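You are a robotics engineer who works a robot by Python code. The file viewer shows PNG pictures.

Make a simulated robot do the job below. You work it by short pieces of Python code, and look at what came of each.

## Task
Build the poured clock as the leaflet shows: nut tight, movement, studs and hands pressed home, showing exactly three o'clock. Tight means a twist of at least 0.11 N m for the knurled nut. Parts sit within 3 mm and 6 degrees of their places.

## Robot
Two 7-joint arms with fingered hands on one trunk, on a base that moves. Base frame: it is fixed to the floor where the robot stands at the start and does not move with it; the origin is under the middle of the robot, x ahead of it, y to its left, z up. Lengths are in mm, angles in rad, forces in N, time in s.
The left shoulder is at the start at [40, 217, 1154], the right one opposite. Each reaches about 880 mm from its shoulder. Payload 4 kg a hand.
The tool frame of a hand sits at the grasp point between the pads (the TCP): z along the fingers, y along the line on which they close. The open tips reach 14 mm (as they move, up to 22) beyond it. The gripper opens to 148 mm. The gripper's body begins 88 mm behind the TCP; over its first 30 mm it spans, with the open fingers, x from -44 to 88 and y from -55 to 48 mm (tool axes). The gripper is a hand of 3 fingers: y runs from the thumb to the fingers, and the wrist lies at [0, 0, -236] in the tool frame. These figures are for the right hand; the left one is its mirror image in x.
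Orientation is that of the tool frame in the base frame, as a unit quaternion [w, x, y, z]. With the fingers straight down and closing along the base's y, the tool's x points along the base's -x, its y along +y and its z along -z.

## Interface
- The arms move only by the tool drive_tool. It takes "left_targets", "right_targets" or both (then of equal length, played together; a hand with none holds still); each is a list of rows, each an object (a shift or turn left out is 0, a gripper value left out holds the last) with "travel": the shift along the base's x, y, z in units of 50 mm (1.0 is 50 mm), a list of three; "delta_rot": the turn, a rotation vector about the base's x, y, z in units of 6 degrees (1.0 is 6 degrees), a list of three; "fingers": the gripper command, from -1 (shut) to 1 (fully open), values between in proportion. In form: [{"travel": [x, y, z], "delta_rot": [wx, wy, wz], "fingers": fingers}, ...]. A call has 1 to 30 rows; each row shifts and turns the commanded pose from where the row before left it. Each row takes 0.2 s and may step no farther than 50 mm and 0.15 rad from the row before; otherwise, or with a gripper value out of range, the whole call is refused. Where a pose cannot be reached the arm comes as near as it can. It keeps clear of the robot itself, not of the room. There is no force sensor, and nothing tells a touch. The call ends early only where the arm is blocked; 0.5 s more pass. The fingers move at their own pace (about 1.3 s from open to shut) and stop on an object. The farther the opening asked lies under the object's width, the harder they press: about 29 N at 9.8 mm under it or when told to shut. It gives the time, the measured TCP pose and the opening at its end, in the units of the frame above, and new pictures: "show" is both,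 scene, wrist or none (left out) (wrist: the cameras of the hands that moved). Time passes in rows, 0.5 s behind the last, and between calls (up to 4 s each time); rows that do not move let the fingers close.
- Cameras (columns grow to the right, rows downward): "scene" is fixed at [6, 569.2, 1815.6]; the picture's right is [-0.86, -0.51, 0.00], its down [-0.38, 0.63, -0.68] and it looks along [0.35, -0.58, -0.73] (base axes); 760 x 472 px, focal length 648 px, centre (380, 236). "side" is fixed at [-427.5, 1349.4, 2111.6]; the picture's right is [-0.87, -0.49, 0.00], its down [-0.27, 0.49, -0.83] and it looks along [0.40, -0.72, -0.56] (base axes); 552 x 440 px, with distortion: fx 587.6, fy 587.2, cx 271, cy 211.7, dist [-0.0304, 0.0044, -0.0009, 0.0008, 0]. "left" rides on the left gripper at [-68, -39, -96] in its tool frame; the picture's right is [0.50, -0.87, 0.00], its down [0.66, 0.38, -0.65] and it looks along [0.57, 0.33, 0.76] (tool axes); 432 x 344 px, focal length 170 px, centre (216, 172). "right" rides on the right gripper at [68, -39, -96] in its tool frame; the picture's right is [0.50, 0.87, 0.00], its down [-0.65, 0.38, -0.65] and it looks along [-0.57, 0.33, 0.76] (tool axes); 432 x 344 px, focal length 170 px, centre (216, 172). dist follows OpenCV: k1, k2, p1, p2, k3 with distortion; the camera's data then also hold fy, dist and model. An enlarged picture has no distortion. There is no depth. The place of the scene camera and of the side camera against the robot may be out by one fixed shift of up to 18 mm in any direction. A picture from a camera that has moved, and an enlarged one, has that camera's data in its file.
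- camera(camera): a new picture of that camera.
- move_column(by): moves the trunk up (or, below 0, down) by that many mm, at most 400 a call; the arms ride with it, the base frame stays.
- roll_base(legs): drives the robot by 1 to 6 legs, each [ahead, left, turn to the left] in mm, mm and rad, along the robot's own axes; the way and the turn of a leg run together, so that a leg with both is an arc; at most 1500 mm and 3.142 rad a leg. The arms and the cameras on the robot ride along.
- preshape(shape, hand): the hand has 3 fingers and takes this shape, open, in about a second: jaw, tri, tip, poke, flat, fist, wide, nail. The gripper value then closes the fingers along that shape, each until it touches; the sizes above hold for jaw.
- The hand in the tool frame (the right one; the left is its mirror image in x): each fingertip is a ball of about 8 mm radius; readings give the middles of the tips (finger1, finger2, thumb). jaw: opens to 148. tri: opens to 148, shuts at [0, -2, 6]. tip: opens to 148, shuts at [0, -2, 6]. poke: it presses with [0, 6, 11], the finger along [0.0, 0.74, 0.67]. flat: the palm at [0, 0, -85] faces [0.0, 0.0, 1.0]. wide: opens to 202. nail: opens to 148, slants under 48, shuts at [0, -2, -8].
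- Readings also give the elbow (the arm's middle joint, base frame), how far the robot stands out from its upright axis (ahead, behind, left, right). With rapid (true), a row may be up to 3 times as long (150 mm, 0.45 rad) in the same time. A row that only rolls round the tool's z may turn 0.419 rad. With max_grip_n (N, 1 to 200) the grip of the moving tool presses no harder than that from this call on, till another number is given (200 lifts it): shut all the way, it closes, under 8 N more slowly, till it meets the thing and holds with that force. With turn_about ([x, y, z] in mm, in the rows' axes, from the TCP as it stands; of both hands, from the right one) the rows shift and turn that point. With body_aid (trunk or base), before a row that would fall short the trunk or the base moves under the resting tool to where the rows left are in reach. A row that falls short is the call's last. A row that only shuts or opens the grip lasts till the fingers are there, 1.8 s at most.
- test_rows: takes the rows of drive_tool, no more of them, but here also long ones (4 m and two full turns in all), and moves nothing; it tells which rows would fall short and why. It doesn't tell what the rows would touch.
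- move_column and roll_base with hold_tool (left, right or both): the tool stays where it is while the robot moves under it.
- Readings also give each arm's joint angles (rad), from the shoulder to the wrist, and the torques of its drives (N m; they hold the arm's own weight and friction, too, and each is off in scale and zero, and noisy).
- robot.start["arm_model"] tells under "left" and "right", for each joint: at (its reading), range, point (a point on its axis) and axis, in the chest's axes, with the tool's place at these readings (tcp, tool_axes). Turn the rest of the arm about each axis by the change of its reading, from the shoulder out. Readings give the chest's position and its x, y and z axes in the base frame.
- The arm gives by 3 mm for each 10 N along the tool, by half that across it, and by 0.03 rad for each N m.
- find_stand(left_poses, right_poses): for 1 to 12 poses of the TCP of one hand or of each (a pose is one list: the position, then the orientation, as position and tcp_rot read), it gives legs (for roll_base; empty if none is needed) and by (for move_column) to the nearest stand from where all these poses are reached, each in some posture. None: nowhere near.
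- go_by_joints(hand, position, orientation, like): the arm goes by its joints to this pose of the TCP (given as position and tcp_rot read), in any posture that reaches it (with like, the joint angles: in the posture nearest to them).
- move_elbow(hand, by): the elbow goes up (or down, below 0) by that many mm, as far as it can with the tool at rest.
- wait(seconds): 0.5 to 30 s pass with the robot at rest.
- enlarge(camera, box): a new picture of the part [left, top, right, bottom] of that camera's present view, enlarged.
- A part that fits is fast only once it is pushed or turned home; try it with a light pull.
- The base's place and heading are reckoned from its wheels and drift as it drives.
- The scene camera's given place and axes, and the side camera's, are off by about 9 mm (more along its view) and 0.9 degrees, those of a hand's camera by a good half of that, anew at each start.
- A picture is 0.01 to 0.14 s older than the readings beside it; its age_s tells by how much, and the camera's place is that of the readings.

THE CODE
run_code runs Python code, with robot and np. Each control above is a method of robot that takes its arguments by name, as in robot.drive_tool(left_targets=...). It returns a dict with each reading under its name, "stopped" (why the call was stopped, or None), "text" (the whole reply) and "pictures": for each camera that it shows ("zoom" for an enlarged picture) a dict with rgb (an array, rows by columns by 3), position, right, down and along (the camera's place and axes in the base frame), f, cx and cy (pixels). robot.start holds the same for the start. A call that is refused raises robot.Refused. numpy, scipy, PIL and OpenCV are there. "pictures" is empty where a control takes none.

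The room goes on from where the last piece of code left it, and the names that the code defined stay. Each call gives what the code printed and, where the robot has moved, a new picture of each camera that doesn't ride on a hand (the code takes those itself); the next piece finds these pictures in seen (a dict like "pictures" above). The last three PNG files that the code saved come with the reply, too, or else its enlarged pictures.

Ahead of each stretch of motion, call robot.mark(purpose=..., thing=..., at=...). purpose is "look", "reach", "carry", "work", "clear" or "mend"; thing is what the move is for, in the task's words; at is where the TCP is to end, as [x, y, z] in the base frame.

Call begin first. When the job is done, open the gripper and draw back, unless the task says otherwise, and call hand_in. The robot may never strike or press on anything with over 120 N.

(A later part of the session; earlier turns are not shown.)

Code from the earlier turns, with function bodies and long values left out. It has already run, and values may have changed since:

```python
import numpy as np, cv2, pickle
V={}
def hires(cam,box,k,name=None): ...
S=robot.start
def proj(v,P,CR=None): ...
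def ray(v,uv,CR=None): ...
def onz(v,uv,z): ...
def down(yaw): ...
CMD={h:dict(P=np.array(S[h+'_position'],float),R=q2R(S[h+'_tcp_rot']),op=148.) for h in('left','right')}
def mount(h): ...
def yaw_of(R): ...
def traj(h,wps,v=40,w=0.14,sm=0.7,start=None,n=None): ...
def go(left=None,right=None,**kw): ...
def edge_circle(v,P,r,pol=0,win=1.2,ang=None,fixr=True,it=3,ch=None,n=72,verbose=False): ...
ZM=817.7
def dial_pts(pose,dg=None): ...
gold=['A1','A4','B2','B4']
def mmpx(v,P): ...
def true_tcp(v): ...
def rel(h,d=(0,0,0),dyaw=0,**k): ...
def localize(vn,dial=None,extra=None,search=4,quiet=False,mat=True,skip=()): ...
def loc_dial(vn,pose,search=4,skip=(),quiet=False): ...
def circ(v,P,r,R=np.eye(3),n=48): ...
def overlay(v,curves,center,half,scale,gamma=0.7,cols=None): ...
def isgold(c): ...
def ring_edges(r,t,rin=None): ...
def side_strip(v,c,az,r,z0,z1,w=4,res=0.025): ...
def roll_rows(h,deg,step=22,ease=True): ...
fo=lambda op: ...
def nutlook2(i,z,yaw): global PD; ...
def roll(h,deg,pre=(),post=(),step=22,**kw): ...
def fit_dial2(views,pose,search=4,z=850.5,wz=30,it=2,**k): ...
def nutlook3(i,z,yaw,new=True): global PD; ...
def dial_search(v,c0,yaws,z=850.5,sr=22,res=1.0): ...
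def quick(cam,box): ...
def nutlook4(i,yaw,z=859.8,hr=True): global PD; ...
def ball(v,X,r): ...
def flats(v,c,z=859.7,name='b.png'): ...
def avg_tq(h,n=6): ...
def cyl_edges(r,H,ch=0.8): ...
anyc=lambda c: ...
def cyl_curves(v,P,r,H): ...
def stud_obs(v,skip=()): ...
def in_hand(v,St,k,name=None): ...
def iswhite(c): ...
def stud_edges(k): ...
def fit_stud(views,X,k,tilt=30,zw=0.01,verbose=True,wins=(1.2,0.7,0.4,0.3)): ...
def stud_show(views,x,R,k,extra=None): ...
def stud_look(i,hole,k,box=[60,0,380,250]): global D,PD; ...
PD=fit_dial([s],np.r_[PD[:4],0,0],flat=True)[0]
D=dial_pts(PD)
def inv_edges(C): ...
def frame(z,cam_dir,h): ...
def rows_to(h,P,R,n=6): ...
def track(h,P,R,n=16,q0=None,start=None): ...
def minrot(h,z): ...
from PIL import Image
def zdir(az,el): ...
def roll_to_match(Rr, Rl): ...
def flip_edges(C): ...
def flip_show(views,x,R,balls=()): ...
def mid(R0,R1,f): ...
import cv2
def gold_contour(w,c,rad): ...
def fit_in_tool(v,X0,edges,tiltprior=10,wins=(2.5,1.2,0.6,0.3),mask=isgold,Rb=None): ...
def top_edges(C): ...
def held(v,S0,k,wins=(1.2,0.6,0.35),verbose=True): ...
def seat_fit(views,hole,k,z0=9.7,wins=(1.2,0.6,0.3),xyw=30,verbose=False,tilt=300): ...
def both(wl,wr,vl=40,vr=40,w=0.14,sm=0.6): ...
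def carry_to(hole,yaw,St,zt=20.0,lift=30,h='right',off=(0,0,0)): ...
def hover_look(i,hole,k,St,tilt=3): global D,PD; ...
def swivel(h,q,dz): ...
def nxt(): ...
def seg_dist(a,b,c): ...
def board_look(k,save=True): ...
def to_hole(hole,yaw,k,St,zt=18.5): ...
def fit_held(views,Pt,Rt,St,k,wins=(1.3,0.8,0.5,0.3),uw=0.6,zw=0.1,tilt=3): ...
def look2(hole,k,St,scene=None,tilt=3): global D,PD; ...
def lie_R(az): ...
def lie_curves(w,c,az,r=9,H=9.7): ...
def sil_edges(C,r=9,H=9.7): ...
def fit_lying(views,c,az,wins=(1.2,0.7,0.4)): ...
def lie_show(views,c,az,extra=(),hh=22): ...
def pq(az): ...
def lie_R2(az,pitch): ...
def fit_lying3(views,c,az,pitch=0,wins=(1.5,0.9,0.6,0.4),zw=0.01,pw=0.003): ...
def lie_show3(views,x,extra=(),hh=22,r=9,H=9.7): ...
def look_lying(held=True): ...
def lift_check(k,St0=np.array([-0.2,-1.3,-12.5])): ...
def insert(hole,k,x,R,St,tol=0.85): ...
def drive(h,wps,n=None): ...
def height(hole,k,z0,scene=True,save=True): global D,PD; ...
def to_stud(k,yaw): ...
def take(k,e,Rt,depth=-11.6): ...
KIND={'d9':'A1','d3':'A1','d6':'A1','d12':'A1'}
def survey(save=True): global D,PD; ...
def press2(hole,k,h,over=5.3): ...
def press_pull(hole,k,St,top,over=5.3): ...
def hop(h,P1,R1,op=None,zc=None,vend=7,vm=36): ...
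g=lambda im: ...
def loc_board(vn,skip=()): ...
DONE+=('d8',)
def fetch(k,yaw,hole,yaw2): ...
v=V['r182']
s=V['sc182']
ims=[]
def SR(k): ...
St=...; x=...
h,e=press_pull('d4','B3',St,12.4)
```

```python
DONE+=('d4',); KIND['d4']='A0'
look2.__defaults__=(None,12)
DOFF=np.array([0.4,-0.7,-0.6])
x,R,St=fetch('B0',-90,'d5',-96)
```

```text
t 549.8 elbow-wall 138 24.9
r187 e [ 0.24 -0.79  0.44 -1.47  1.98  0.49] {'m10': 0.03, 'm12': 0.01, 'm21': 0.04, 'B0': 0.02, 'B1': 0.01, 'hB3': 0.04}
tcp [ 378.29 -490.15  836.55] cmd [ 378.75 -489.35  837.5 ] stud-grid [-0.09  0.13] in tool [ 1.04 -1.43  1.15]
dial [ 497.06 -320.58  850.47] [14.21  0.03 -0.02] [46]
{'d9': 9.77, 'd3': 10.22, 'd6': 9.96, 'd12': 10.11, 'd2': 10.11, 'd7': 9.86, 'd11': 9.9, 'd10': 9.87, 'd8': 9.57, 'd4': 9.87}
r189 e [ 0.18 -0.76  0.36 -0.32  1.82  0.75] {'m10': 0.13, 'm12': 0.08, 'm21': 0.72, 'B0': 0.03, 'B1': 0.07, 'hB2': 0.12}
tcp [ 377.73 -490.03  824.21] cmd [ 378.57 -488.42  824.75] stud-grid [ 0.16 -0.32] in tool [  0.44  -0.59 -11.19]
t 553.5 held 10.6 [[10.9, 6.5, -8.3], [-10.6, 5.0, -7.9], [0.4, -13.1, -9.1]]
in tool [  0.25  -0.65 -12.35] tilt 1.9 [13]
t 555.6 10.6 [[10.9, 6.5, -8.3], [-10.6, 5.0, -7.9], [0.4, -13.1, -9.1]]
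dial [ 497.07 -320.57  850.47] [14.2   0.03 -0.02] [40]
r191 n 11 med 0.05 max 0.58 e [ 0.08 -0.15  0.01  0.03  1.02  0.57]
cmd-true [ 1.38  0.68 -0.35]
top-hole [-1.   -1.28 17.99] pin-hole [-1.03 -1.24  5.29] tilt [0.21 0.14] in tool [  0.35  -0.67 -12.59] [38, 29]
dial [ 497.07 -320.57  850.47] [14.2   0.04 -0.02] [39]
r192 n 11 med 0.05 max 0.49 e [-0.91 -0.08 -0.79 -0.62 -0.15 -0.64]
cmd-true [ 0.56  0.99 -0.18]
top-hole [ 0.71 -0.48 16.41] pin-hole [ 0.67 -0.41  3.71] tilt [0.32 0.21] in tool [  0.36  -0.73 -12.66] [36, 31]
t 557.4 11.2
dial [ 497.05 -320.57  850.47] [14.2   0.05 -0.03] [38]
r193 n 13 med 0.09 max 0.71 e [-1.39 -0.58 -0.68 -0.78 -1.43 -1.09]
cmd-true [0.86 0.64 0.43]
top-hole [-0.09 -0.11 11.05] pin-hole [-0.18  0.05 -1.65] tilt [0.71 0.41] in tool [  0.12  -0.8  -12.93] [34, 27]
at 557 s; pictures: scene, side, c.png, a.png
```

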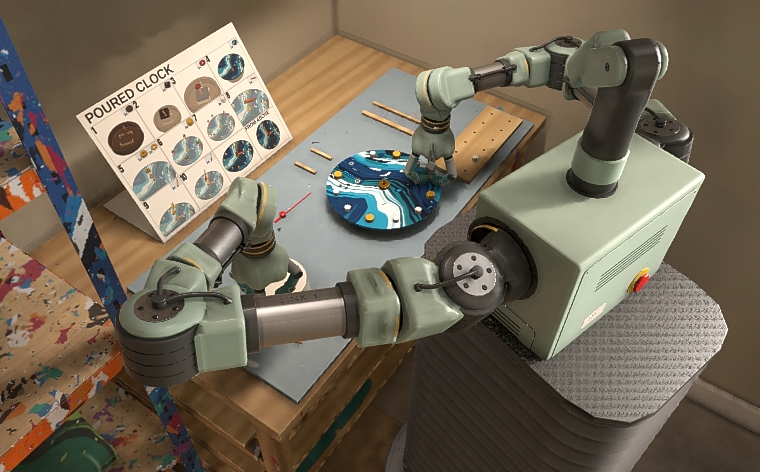

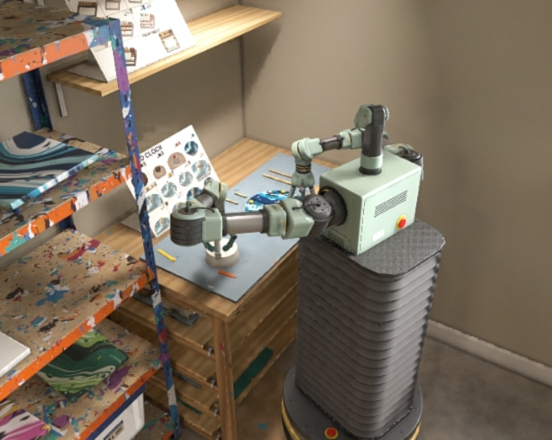

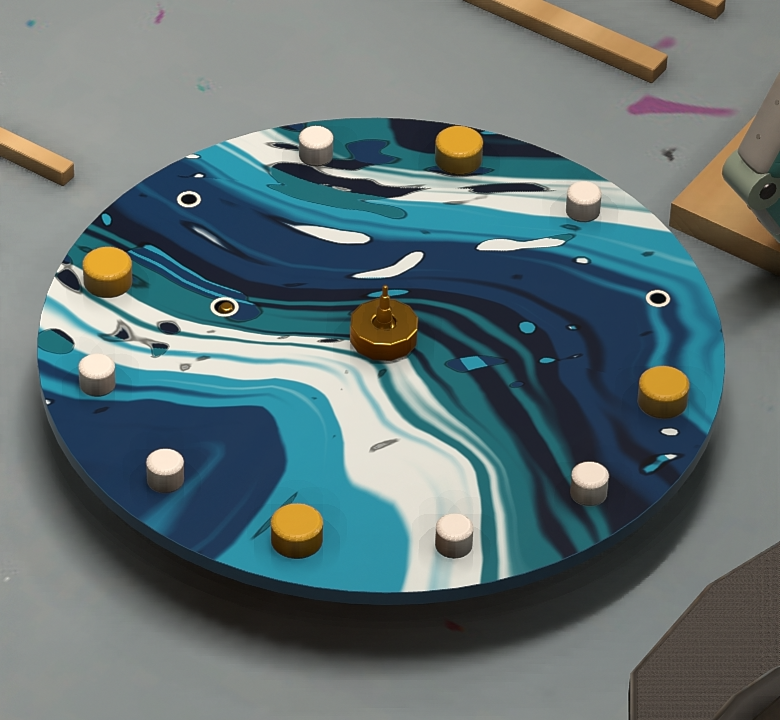

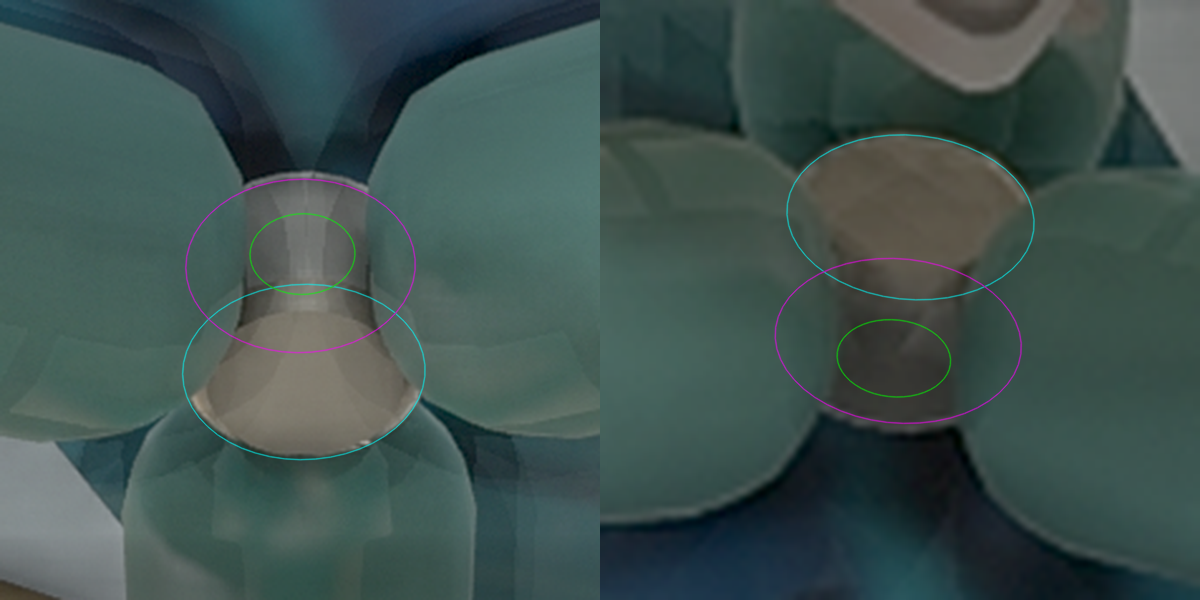

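```python
h,e=press_pull('d5','B0',St,x[2]-850.47)
```

```text
t 559.0 dial [ 497.05 -320.57] [14.2   0.04 -0.02] | stud top 10.74 in tool [-0.22 -0.17 -8.95]
press 10.4 [-1.45 -0.35  9.61]
pull 8.7
t 563.5 dial [ 497.08 -320.56] [14.19  0.03 -0.02] | stud top 10.10 in tool [-0.02 -0.87 -4.45]
at 564 s; pictures: scene, side, b.png, a.png
```

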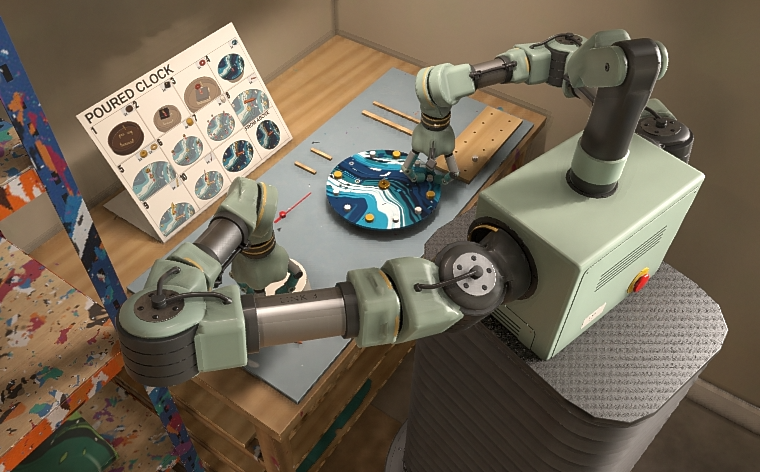

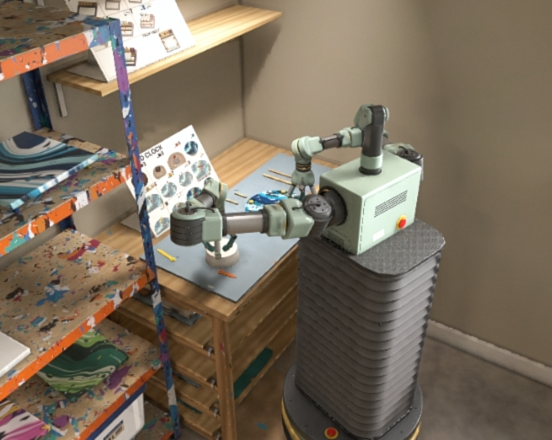

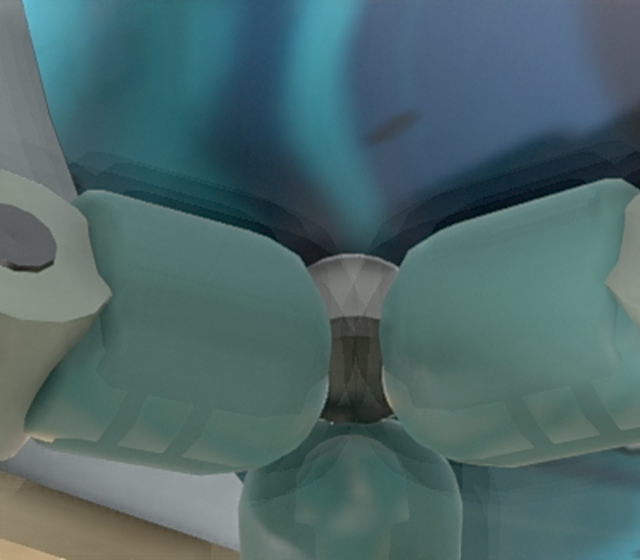

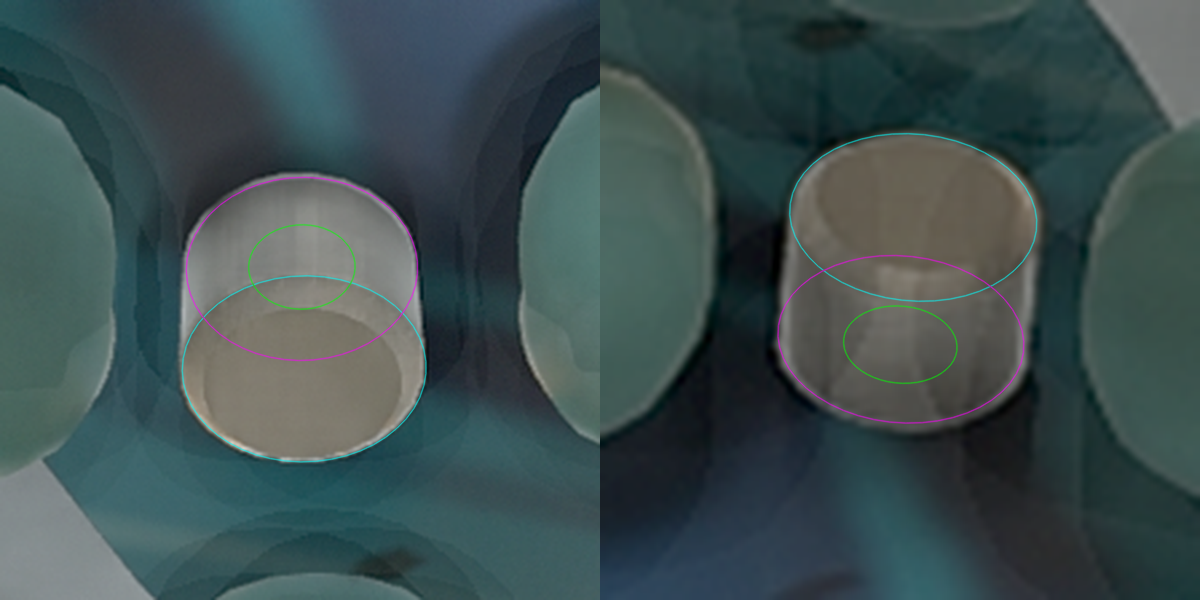

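```python
DONE+=('d5',); KIND['d5']='A0'; DOFF=np.array([0.5,-0.8,-0.8])
x,R,St=fetch('B1',-96,'d1',-98)
```

```text
t 565.9 elbow-wall 125 24.9
r196 e [-0.01 -0.98  0.94  1.85  1.68  1.95] {'m21': 0.08, 'B1': 0.15, 'hB4': 0.04}
tcp [ 376.28 -534.27  837.93] cmd [ 375.82 -534.43  837.5 ] stud-grid [-0.07  0.37] in tool [ 0.2  -2.37  2.53]
dial [ 497.09 -320.57  850.47] [14.2   0.03 -0.02] [44]
{'d9': 9.8, 'd3': 10.21, 'd6': 9.96, 'd12': 10.11, 'd2': 10.11, 'd7': 9.86, 'd11': 9.9, 'd10': 9.87, 'd8': 9.54, 'd4': 9.81, 'd5': 10.0}
r198 e [ 0.68  0.51  0.39  0.12 -0.61  0.59] {'m11': 0.01}
tcp [ 376.2  -532.84  824.17] cmd [ 374.99 -534.04  823.37] stud-grid [1.11 0.43] in tool [ -1.04  -0.99 -11.23]
t 569.4 held 11.1 [[9.3, 5.5, -8.6], [-10.8, 5.9, -8.5], [-0.1, -14.0, -8.5]]
in tool [ -0.01  -1.05 -13.67] tilt 1.1 [31]
t 573.1 9.7 [[10.3, 5.8, -8.3], [-11.2, 6.2, -8.0], [-0.1, -14.0, -8.5]]
dial [ 497.08 -320.57  850.47] [14.19  0.03 -0.  ] [39]
r200 n 20 med 0.13 max 0.65 e [-0.21  0.   -1.21 -0.62  1.05  1.51]
cmd-true [-0.59 -0.07 -0.64]
top-hole [ 1.43 -0.4  17.71] pin-hole [ 1.43 -0.42  5.01] tilt [-0.11 -0.  ] in tool [  0.27  -0.77 -13.54] [34, 38]
dial [ 497.09 -320.57  850.47] [14.19  0.03 -0.02] [38]
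r201 n 22 med 0.11 max 1.11 e [ 0.6   0.42 -0.21  0.39  0.51  1.6 ]
cmd-true [ 0.36 -1.17 -0.8 ]
top-hole [-0.79  1.02 16.61] pin-hole [-0.82  1.05  3.91] tilt [0.1  0.11] in tool [  0.23  -0.76 -13.5 ] [32, 32]
dial [ 497.09 -320.57  850.47] [14.19  0.03 -0.01] [38]
r202 n 19 med 0.11 max 0.64 e [-0.62  0.68  0.67 -1.69  0.56  0.58]
cmd-true [ 0.55  0.17 -0.85]
top-hole [-0.44 -0.92 16.71] pin-hole [-0.43 -0.92  4.01] tilt [ 0.03 -0.08] in tool [  0.32  -0.8  -13.66] [29, 29]
t 575.6 9.8
dial [ 497.1  -320.57  850.47] [14.12  0.04  0.01] [38]
r203 n 20 med 0.11 max 1.12 e [-0.03 -0.24 -0.44 -1.89  1.14  0.44]
cmd-true [ 0.55 -0.82 -0.37]
top-hole [-0.16  0.54 11.73] pin-hole [-0.22  0.85 -0.96] tilt [1.38 0.27] in tool [  0.13  -0.76 -13.81] [32, 30]
at 576 s; pictures: scene, side, c.png, a.png
```

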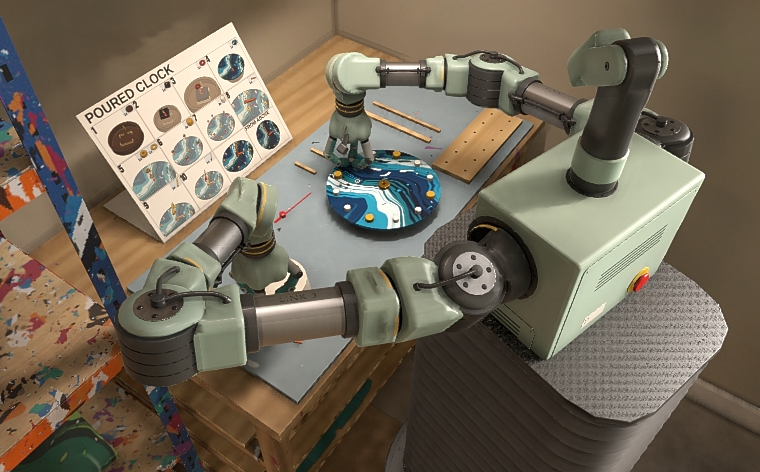

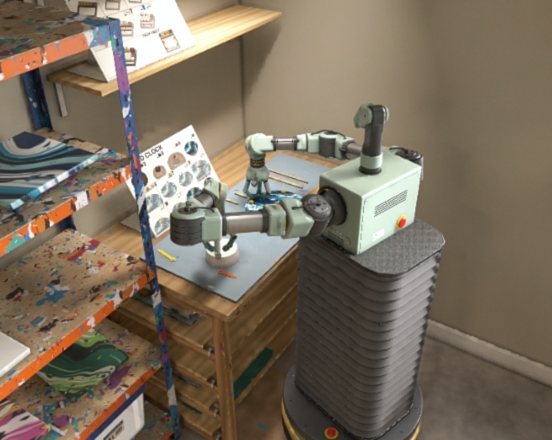

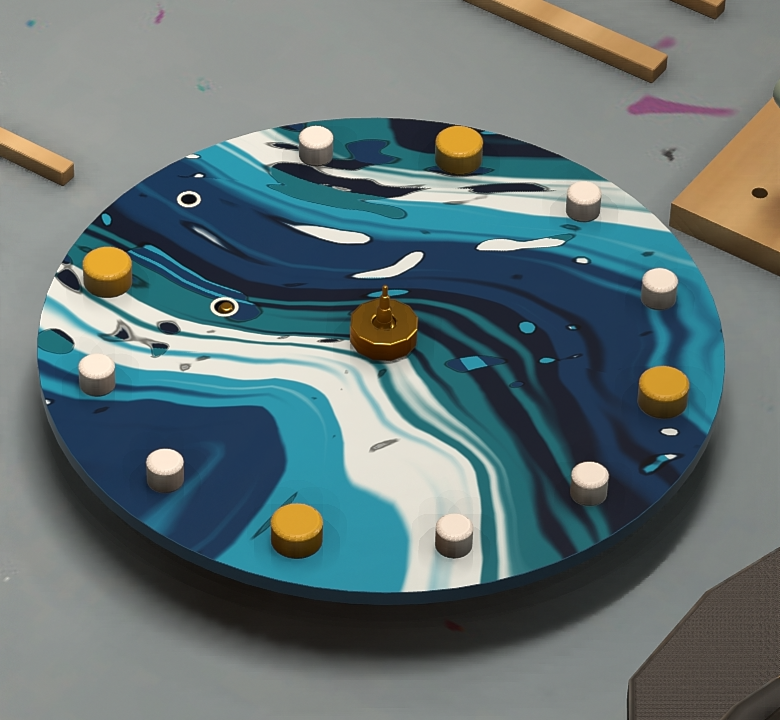

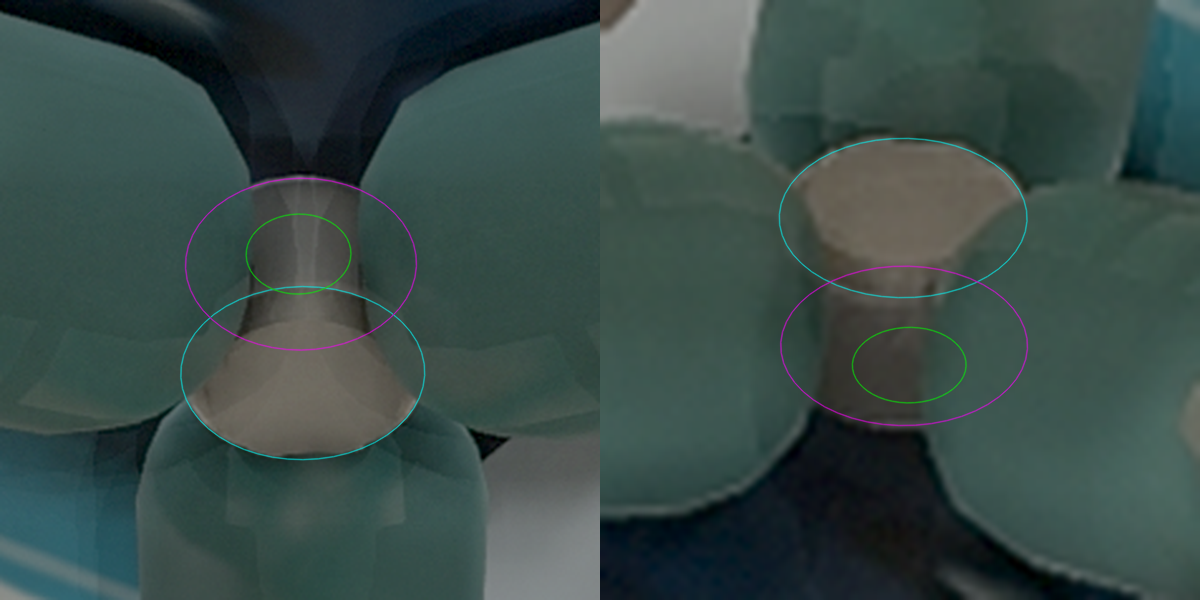

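```python
h,e=press_pull('d1','B1',St,x[2]-850.47)
vl=hires('left',[0,0,432,344],4,'l205'); Image.fromarray(vl['rgb']).resize((1296,1032)).save('c.png')
```

```text
t 577.2 dial [ 497.09 -320.57] [14.12  0.03 -0.02] | stud top 11.06 in tool [ 0.5  -0.74 -8.99]
press 10.0 [-3.91 -0.3   9.11]
pull 8.9
t 581.7 dial [ 497.09 -320.56] [14.22  0.03 -0.02] | stud top 9.98 in tool [ 0.44 -0.86 -5.92]
at 582 s; pictures: scene, side, b.png, a.png, c.png
```

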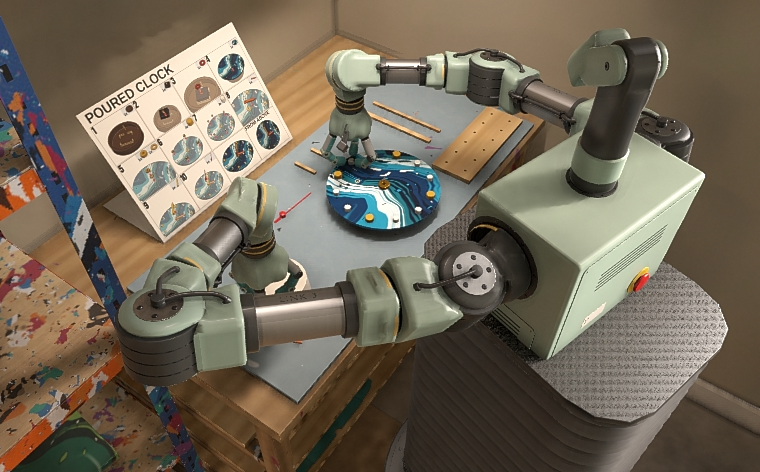

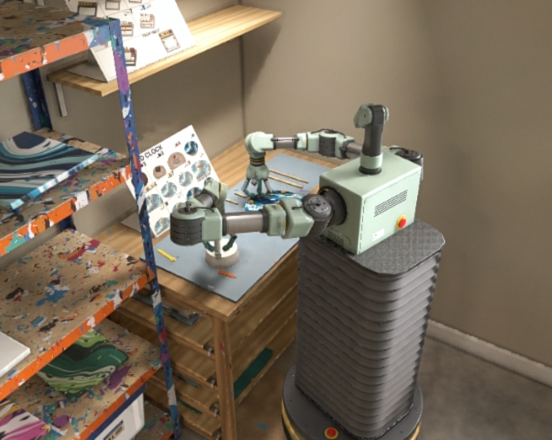

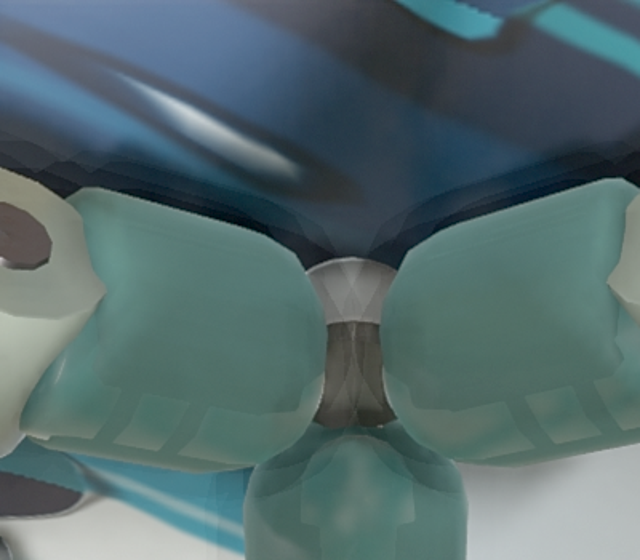

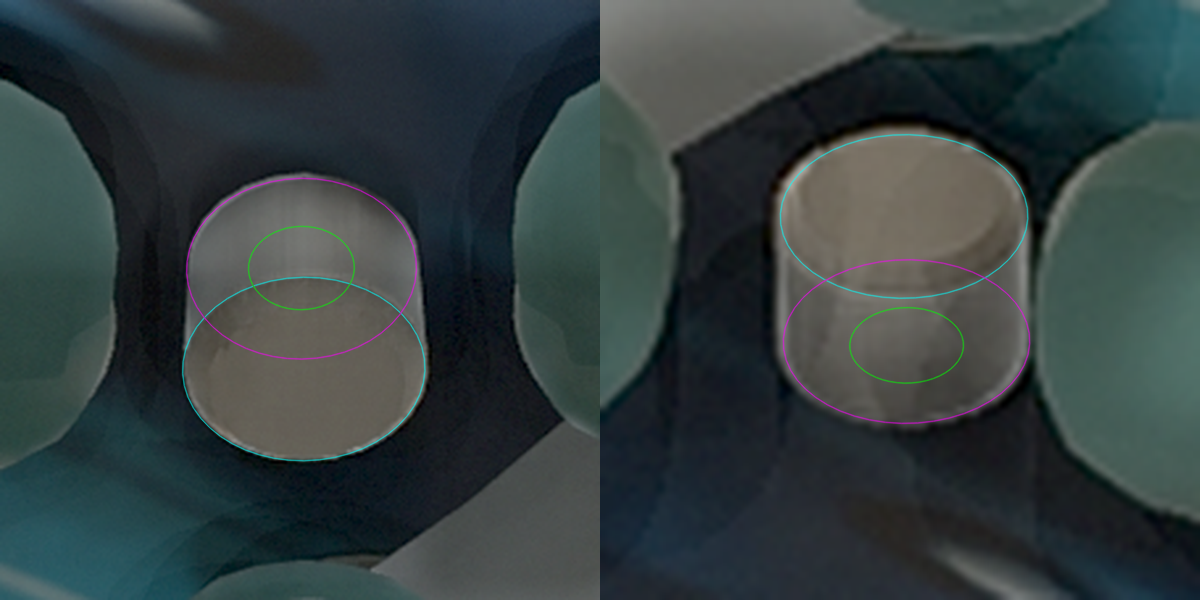

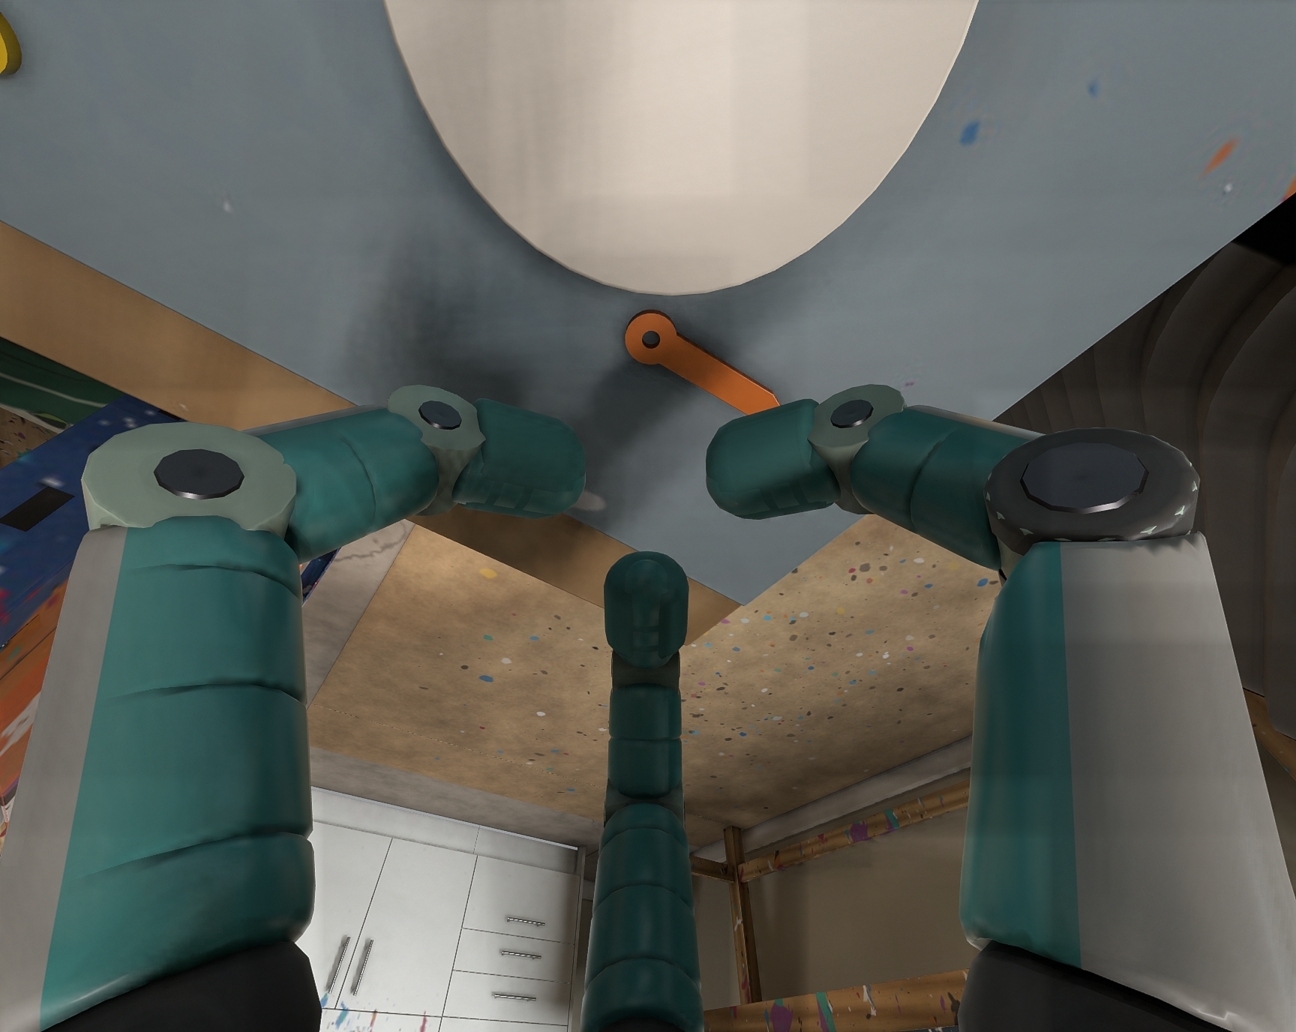

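```python
DONE+=('d1',); KIND['d1']='A0'
lf=hires('scene',[120,70,300,240],6,'leaf'); Image.fromarray(lf['rgb']).save('a.png')
sh=hires('scene',[365,165,405,200],6,'sh'); Image.fromarray(sh['rgb']).resize((960,840),Image.BICUBIC).save('b.png')
hv=hires('left',[190,85,280,150],6,'lh'); Image.fromarray(hv['rgb']).resize((1080,780),Image.BICUBIC).save('c.png')
```

```text
at 582 s; pictures: a.png, b.png, c.png
```

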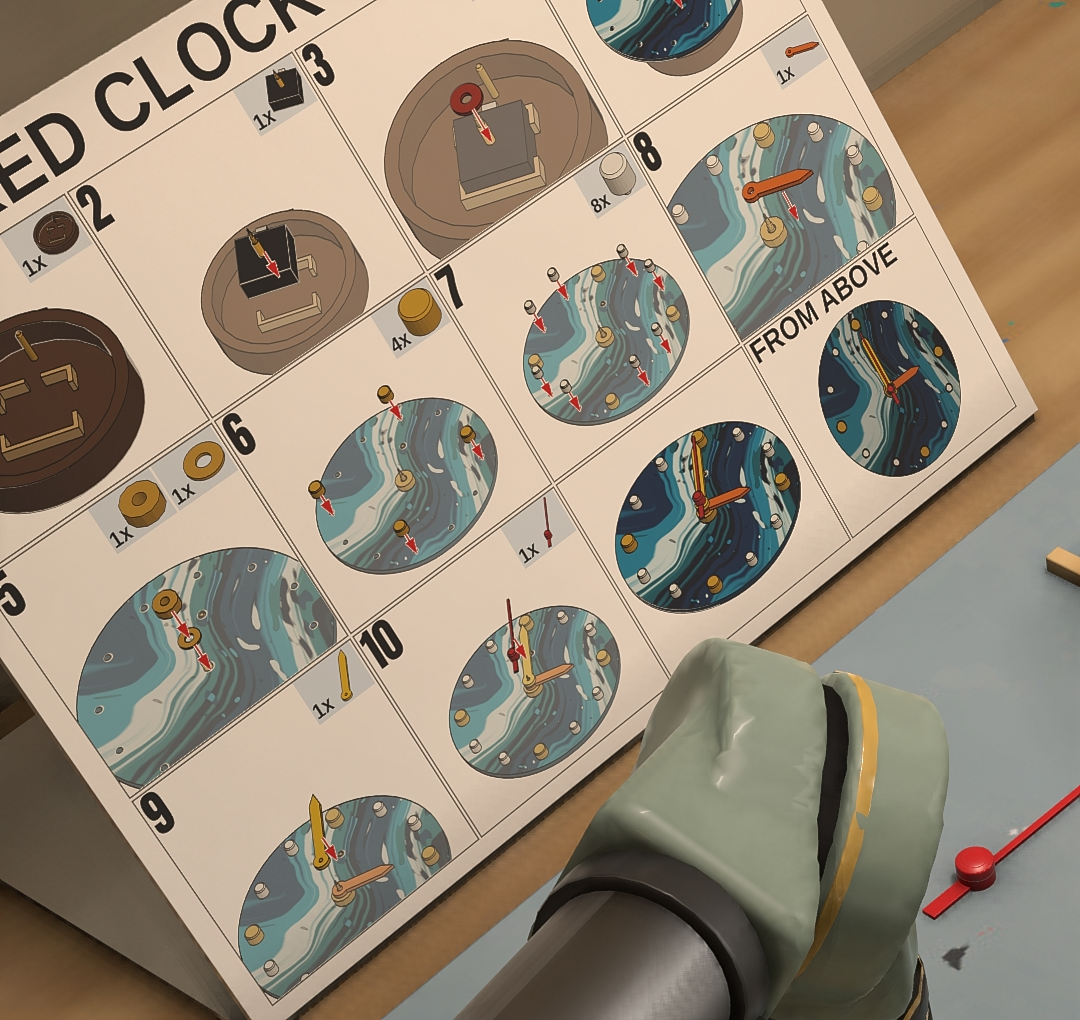

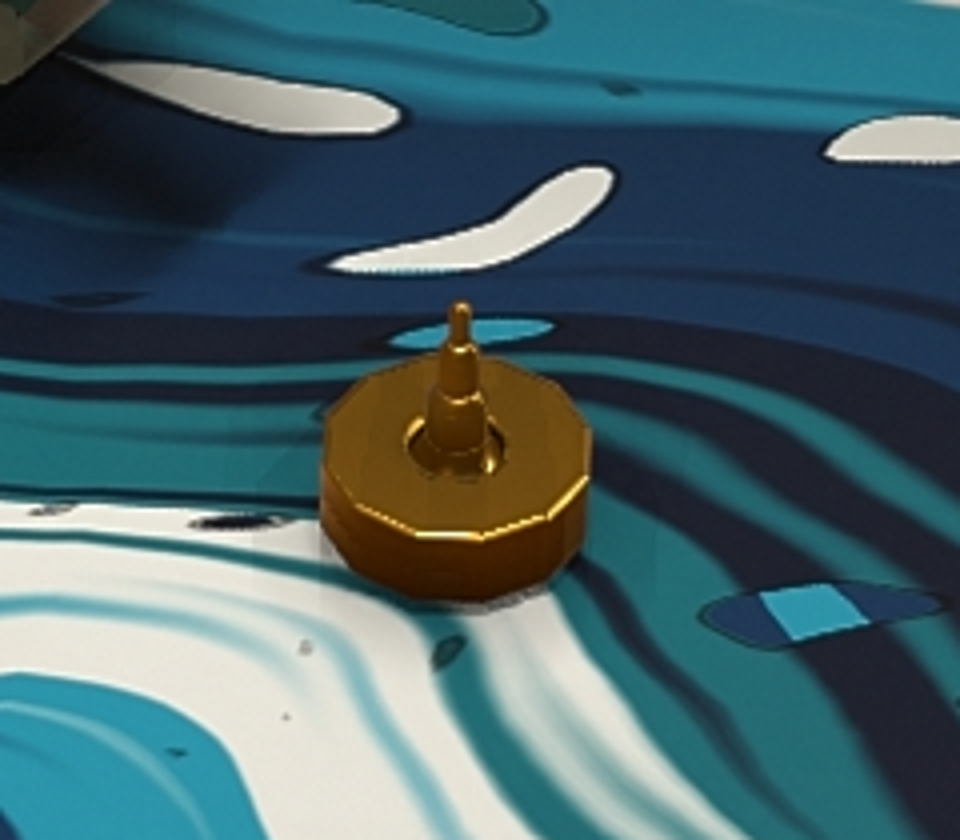

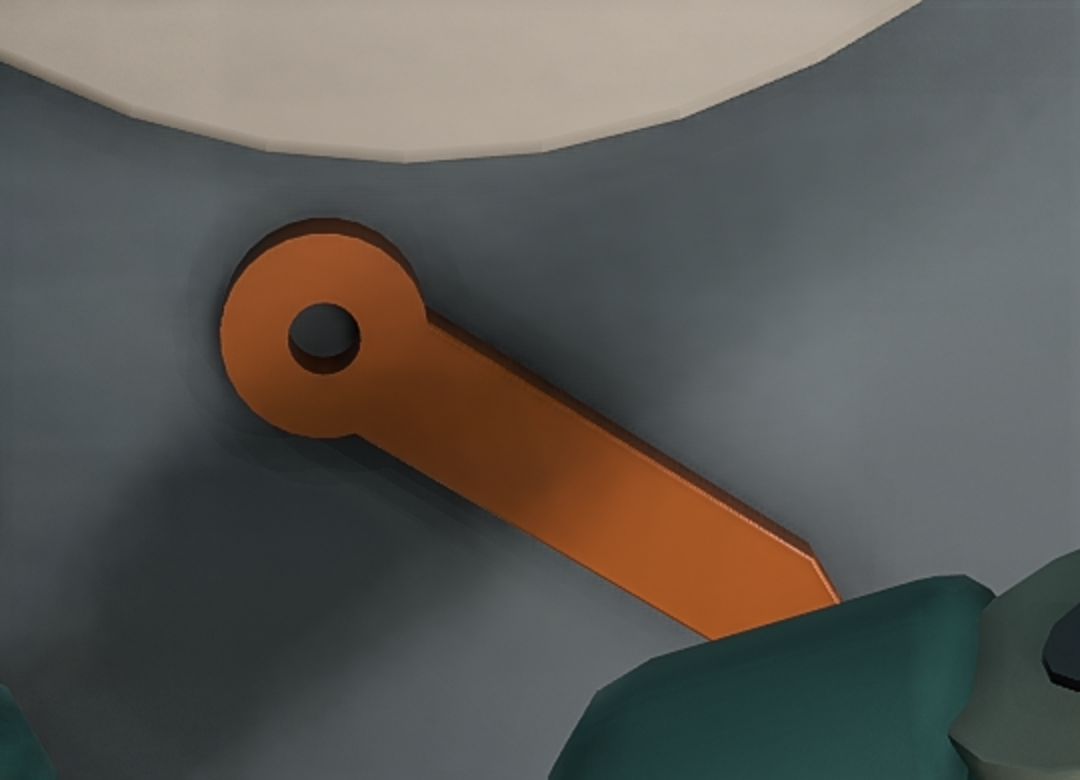

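```python
vl=V['l205']; o=localize('l205',None); Pt,Rt=true_tcp(vl); print(Pt,CMD['left']['P'],yaw_of(Rt),S['left_opening'],S['left_fingertips'])
hv=V['lh']; hv['e']=vl['e'].copy(); hv['ep']=vl['ep']
P0=onz(hv,np.array([324,339])/2,ZM+4); print(P0)
Hc,r_,rms,fr=edge_circle(hv,P0,9,pol=0,win=0.9,ang=np.r_[np.arange(20,135,4)],fixr=False); print('hub',Hc,r_,rms,fr)
Hh,rh,rms,fr=edge_circle(hv,P0,3.1,pol=1,win=0.7,fixr=False); print('hole',Hh,rh,rms,fr)
e1=onz(hv,np.array([[428,321],[812,559]])[0]/2,ZM+4),onz(hv,np.array([812,559])/2,ZM+4); e2=onz(hv,np.array([355,434])/2,ZM+4),onz(hv,np.array([713,639])/2,ZM+4)
for a,b in(e1,e2): print(np.degrees(np.arctan2(*(b-a)[1::-1])),np.linalg.norm(b-a),np.cross((b-a)[:2]/np.linalg.norm(b-a),(Hh-a)[:2]))
pts=np.array([[386,0],[410,70],[437,130],[466,182],[503,222],[545,256],[603,284],[670,295],[720,290],[775,271],[830,235],[875,191],[915,137],[950,75],[977,0]])*4/3
Q=np.array([onz(vl,p_,859.) for p_ in pts]); A=np.c_[2*Q[:,:2],np.ones(len(Q))]; sol=np.linalg.lstsq(A,(Q[:,:2]**2).sum(1),rcond=None)[0]; SC=sol[:2]; SRad=np.sqrt(sol[2]+SC@SC)
print('stand top',SC,SRad,'dist',np.linalg.norm(SC-Hh[:2]),'az',np.degrees(np.arctan2(*(SC-Hh[:2])[::-1])))
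print('side height: ',onz(hv,np.array([328,218])/2,ZM),onz(hv,np.array([328,234])/2,ZM+4))
```

```text
l205 e [-0.33  1.29 -0.31  0.9   0.11 -0.92] {'m33': 0.0, 'm34': 0.01}
[494.61  88.44 900.  ] [495.  85. 900.] -28.116500859229607 28.7 [[-19.5, 11.1, -8.1], [18.5, 11.2, -8.3], [-0.1, -23.2, -8.4]]
[495.23  84.72 817.98]
hub [495.19  84.73 817.98] 8.983415336735664 0.028691434540158402 1.0
hole [495.19  84.71 817.98] 3.1562124878448157 0.024031164795434896 1.0
-179.09403487295737 42.98890941589011 -6.009579010852641
-178.40059979031645 40.33268393132446 5.994815904663685
stand top [534.73  12.86] 54.55092515540293 dist 82.0133963226091 az -61.17577149409508
side height:  [499.72  77.02 813.98] [499.76  77.   817.98]
at 582 s; pictures: none, as the robot has not moved
```

```python
im=robot.camera(camera='right')['pictures']['right']['rgb'].copy(); im=cv2.resize(im,(1296,1032))
t_,Rm=mount('right')
for i,(P,yaw) in enumerate([((350,-440,865),-22),((350,-440,865),-14),((350,-440,865),-30),((370,-470,865),-14),((370,-470,865),-5),((340,-420,865),-30),((340,-420,865),-40)]):
    R=down(yaw); C=np.array(P)+R@t_; Rc=R@Rm
    for X in ([497,-321,868],[513,-384,865],[584,-299,871]):
        c=Rc.T@(np.array(X)-C); uv=np.array([216,172])+170*c[:2]/c[2]
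        cv2.circle(im,tuple((uv*3).astype(int).tolist()),5 if X[0]==497 else 2,(255,0,0),-1)
        if X[0]==497: cv2.putText(im,str(i),tuple((uv*3+[6,0]).astype(int).tolist()),0,0.7,(255,255,0),2); print(i,uv,np.linalg.norm(c))
Image.fromarray(im).save('a.png')
```

```text
0 [288.66 262.29] 275.76320080056576
1 [269.28 265.82] 279.15216566741134
2 [308.82 257.48] 271.42067887759003
3 [296.51 262.6 ] 280.6517421204695
4 [274.05 266.93] 284.7956793101712
5 [290.97 260.71] 271.88154254641046
6 [316.2  254.19] 266.1678447503183
at 582 s; pictures: a.png
```

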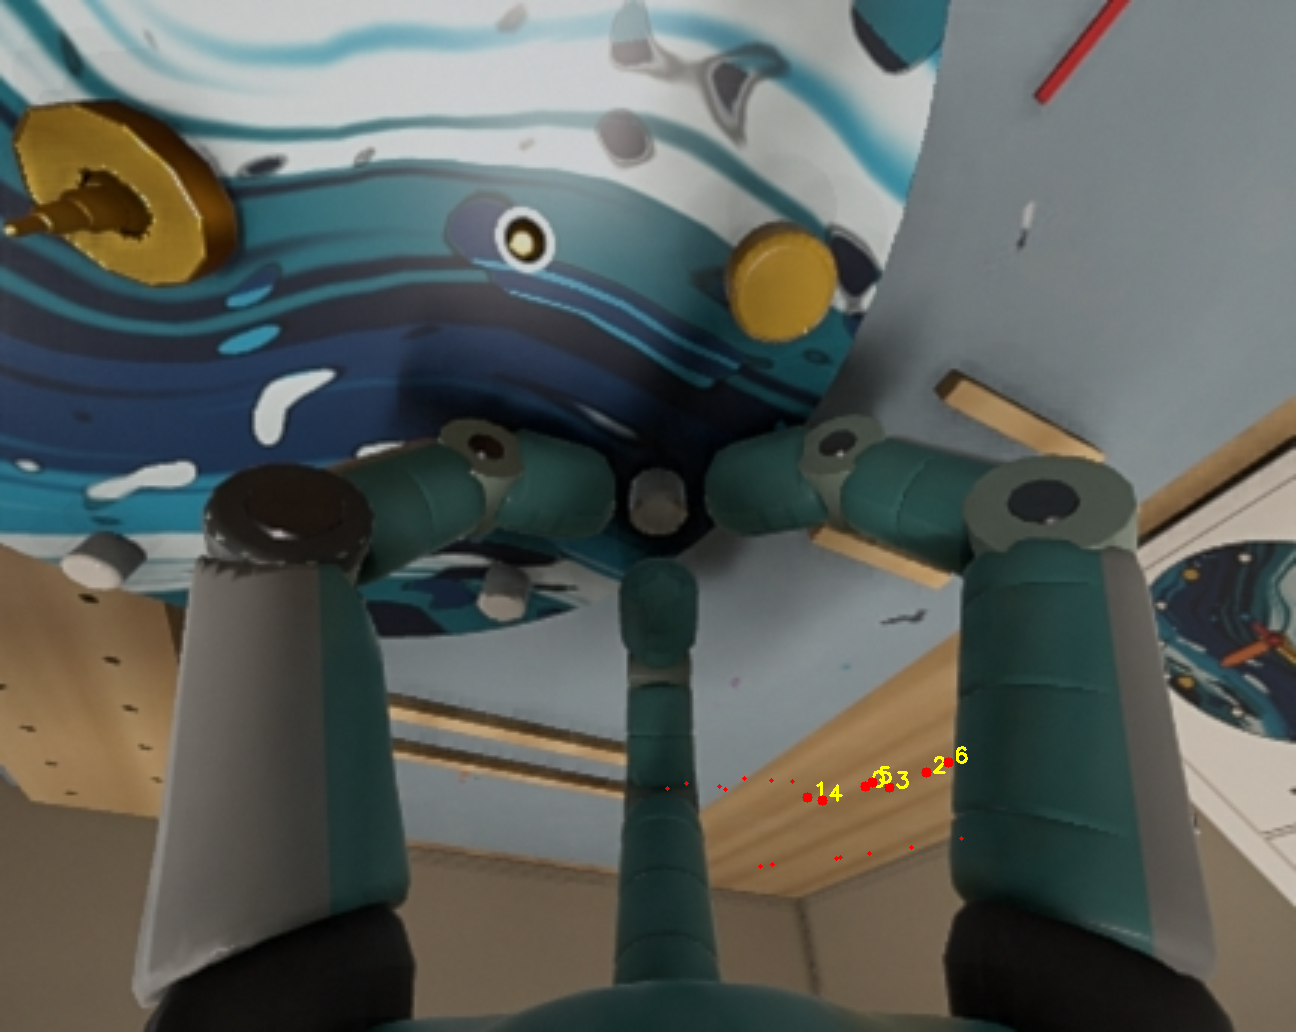

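```python
v=hires('right',[0,0,432,260],5,'r206'); s=hires('scene',[320,130,450,250],6,'sc206')
pd,res,n=fit_dial2([s],PD,z=850.47,skip=DONE); PD=pd; D=dial_pts(PD[:4]); print(PD[:3],np.degrees(PD[3:]))
loc_dial('r206',PD,skip=DONE)
def tri(obs):
    A=np.zeros((3,3)); b=np.zeros(3)
    for w,uv in obs:
        C,d=ray(w,np.array(uv,float)); d=d/np.linalg.norm(d); Mx=np.eye(3)-np.outer(d,d); A+=Mx; b+=Mx@C
    X=np.linalg.solve(A,b); return X,[np.round(proj(w,X)-uv,1) for w,uv in obs]
def shaft_show(views,xy,zs=((877,1.0),(872,1.85),(866,2.75),(861,2.75),(859.75,13)),hh=20,zc=867,name='a.png'):
    ims=[]
    for w in views:
        c=np.r_[xy[:2],zc]; h=int(hh/mmpx(w,c)); im=overlay(w,[circ(w,np.r_[xy[:2],z],r) for z,r in zs],proj(w,c),h,350/h,gamma=0.7)[0]; ims.append(cv2.resize(im,(700,700)))
    Image.fromarray(np.hstack(ims)).save(name)
SHF=PD[:2]+[-0.1,-1.0]; shaft_show([v,s],SHF,hh=22); print(proj(v,np.r_[SHF,877]),proj(s,np.r_[SHF,877]))
Image.fromarray(v['rgb'][250:500,0:400]).resize((1200,750),Image.BICUBIC).save('b.png')
```

```text
[ 497.09 -320.56  850.47] [14.23  0.03 -0.02]
r206 n 21 med 0.10 max 1.21 e [-0.2   0.52 -1.14 -1.48  0.95 -0.26]
[ 23.34 390.85] [384.9  285.43]
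at 582 s; pictures: a.png, b.png
```

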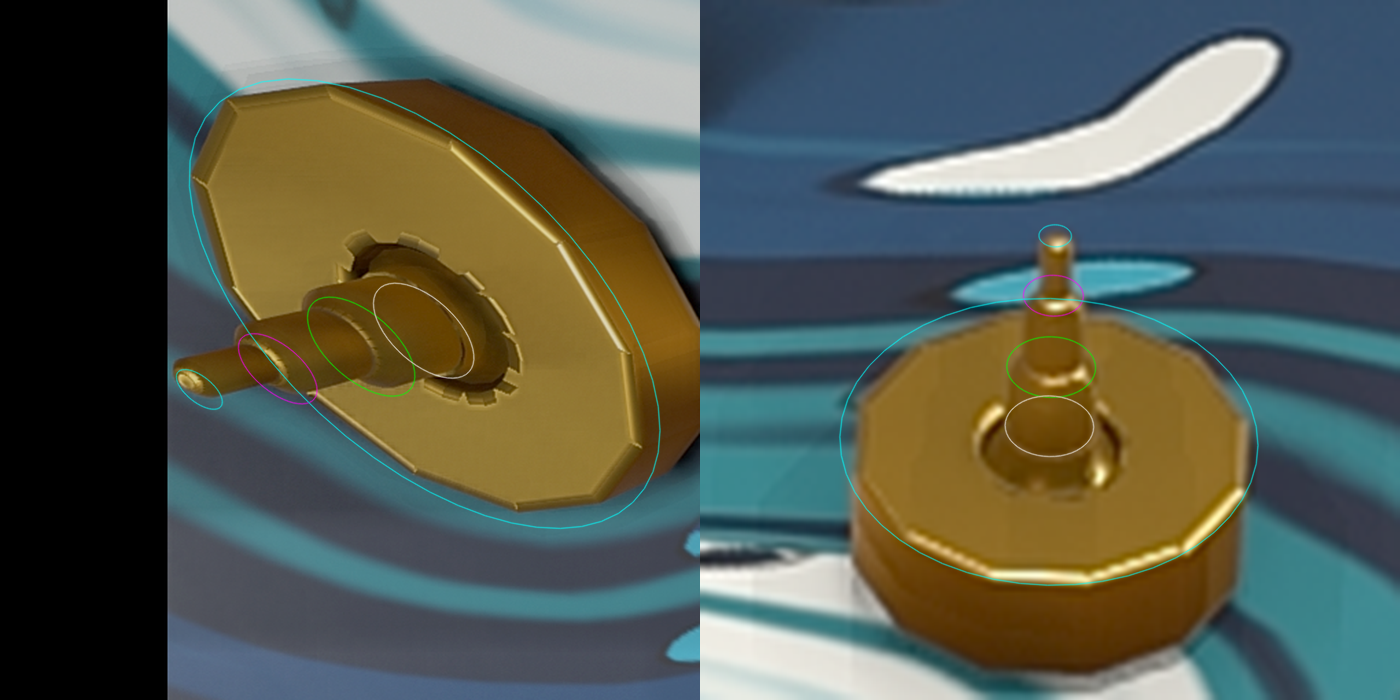

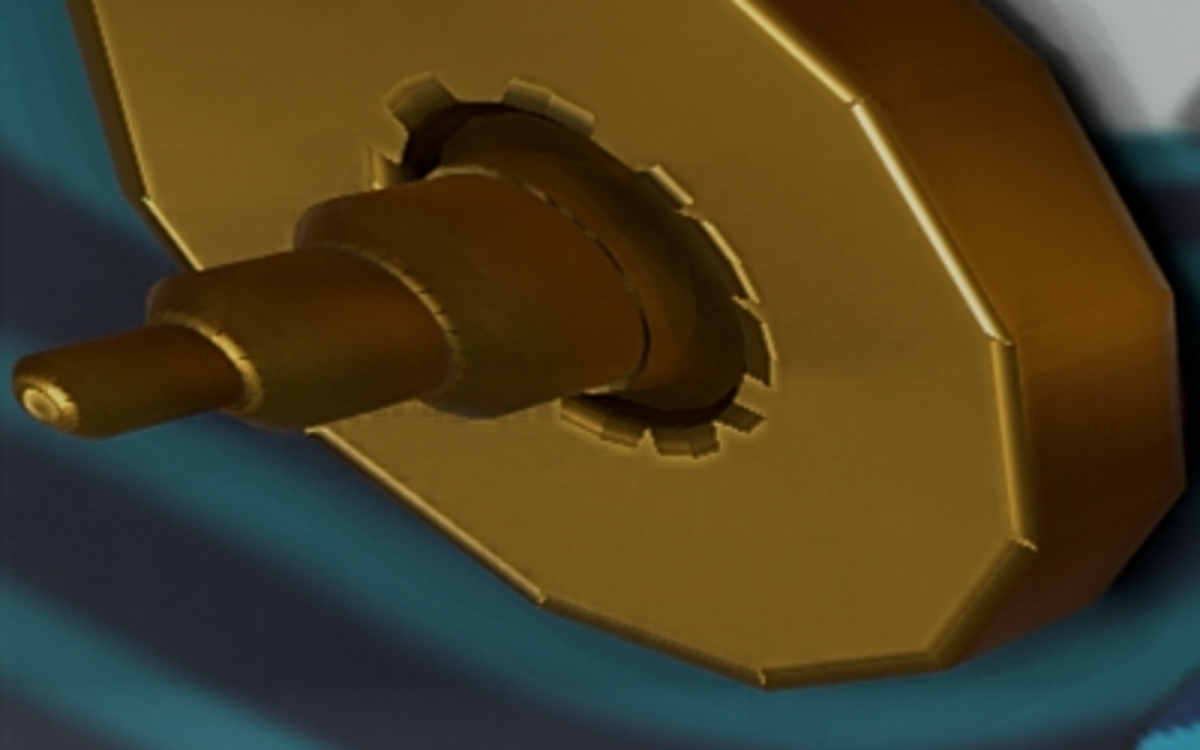

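```python
X,res=tri([(v,(12.7,384.0)),(s,proj(s,np.r_[SHF,877])+np.array([1,1])*0.18)]); print(X,res); SHF=X[:2].copy(); ZT=X[2]
vl=V['l205']; Pt,Rt=true_tcp(vl); HH=Hh.copy(); SGL=np.array([0.,-1.0,0])
R1=down(-31); P1=CMD['left']['P']+(np.r_[(HH-R1@SGL)[:2],826]-Pt); print(P1)
robot.mark(purpose='reach',thing='orange hour hand',at=[P1[0],P1[1],811.5])
tl=traj('left',[dict(P=np.r_[P1[:2],880],R=R1,op=29,v=12),dict(P=P1+[0,0,10],v=14),dict(P=P1,v=7)],sm=0.5)
tr=hop('right',np.array([350,-440,865.]),down(-28),zc=892)
r=go(left=tl,right=tr); print(S['t'],S['left_opening'],S['left_elbow'])
def hub_fit(v,P0,az,r=9,rh=3.15):
    Hh,_,rms,fr=edge_circle(v,P0,rh,pol=0,win=1.5); 
    return Hh,rms,fr
v=hires('left',[40,0,400,260],5,'l207'); localize('l207',None); Pt,Rt=true_tcp(v); print(Pt,CMD['left']['P'],yaw_of(Rt))
H1,rms,fr=hub_fit(v,HH,181); print(H1,rms,fr,'in tool',Rt.T@(H1-Pt))
Image.fromarray(v['rgb']).resize((1260,910)).save('a.png')
```

```text
[ 496.7  -321.14  877.34] [array([-0.3,  0.5]), array([-0.1,  0.1])]
[496.1   82.13 826.  ]
585.7 28.7 [418.2, 340.1, 1168.3]
l207 e [-0.81  1.21  0.04  0.67  0.18  0.12] {'m32': 0.02, 'm33': 0.03}
[495.2   86.37 826.7 ] [496.1   82.13 826.  ] -30.77655698640977
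[495.49  84.22 817.98] 0.10907188172591308 0.19444444444444445 in tool [-1.37 -1.68  8.72]
at 586 s; pictures: scene, side, a.png
```

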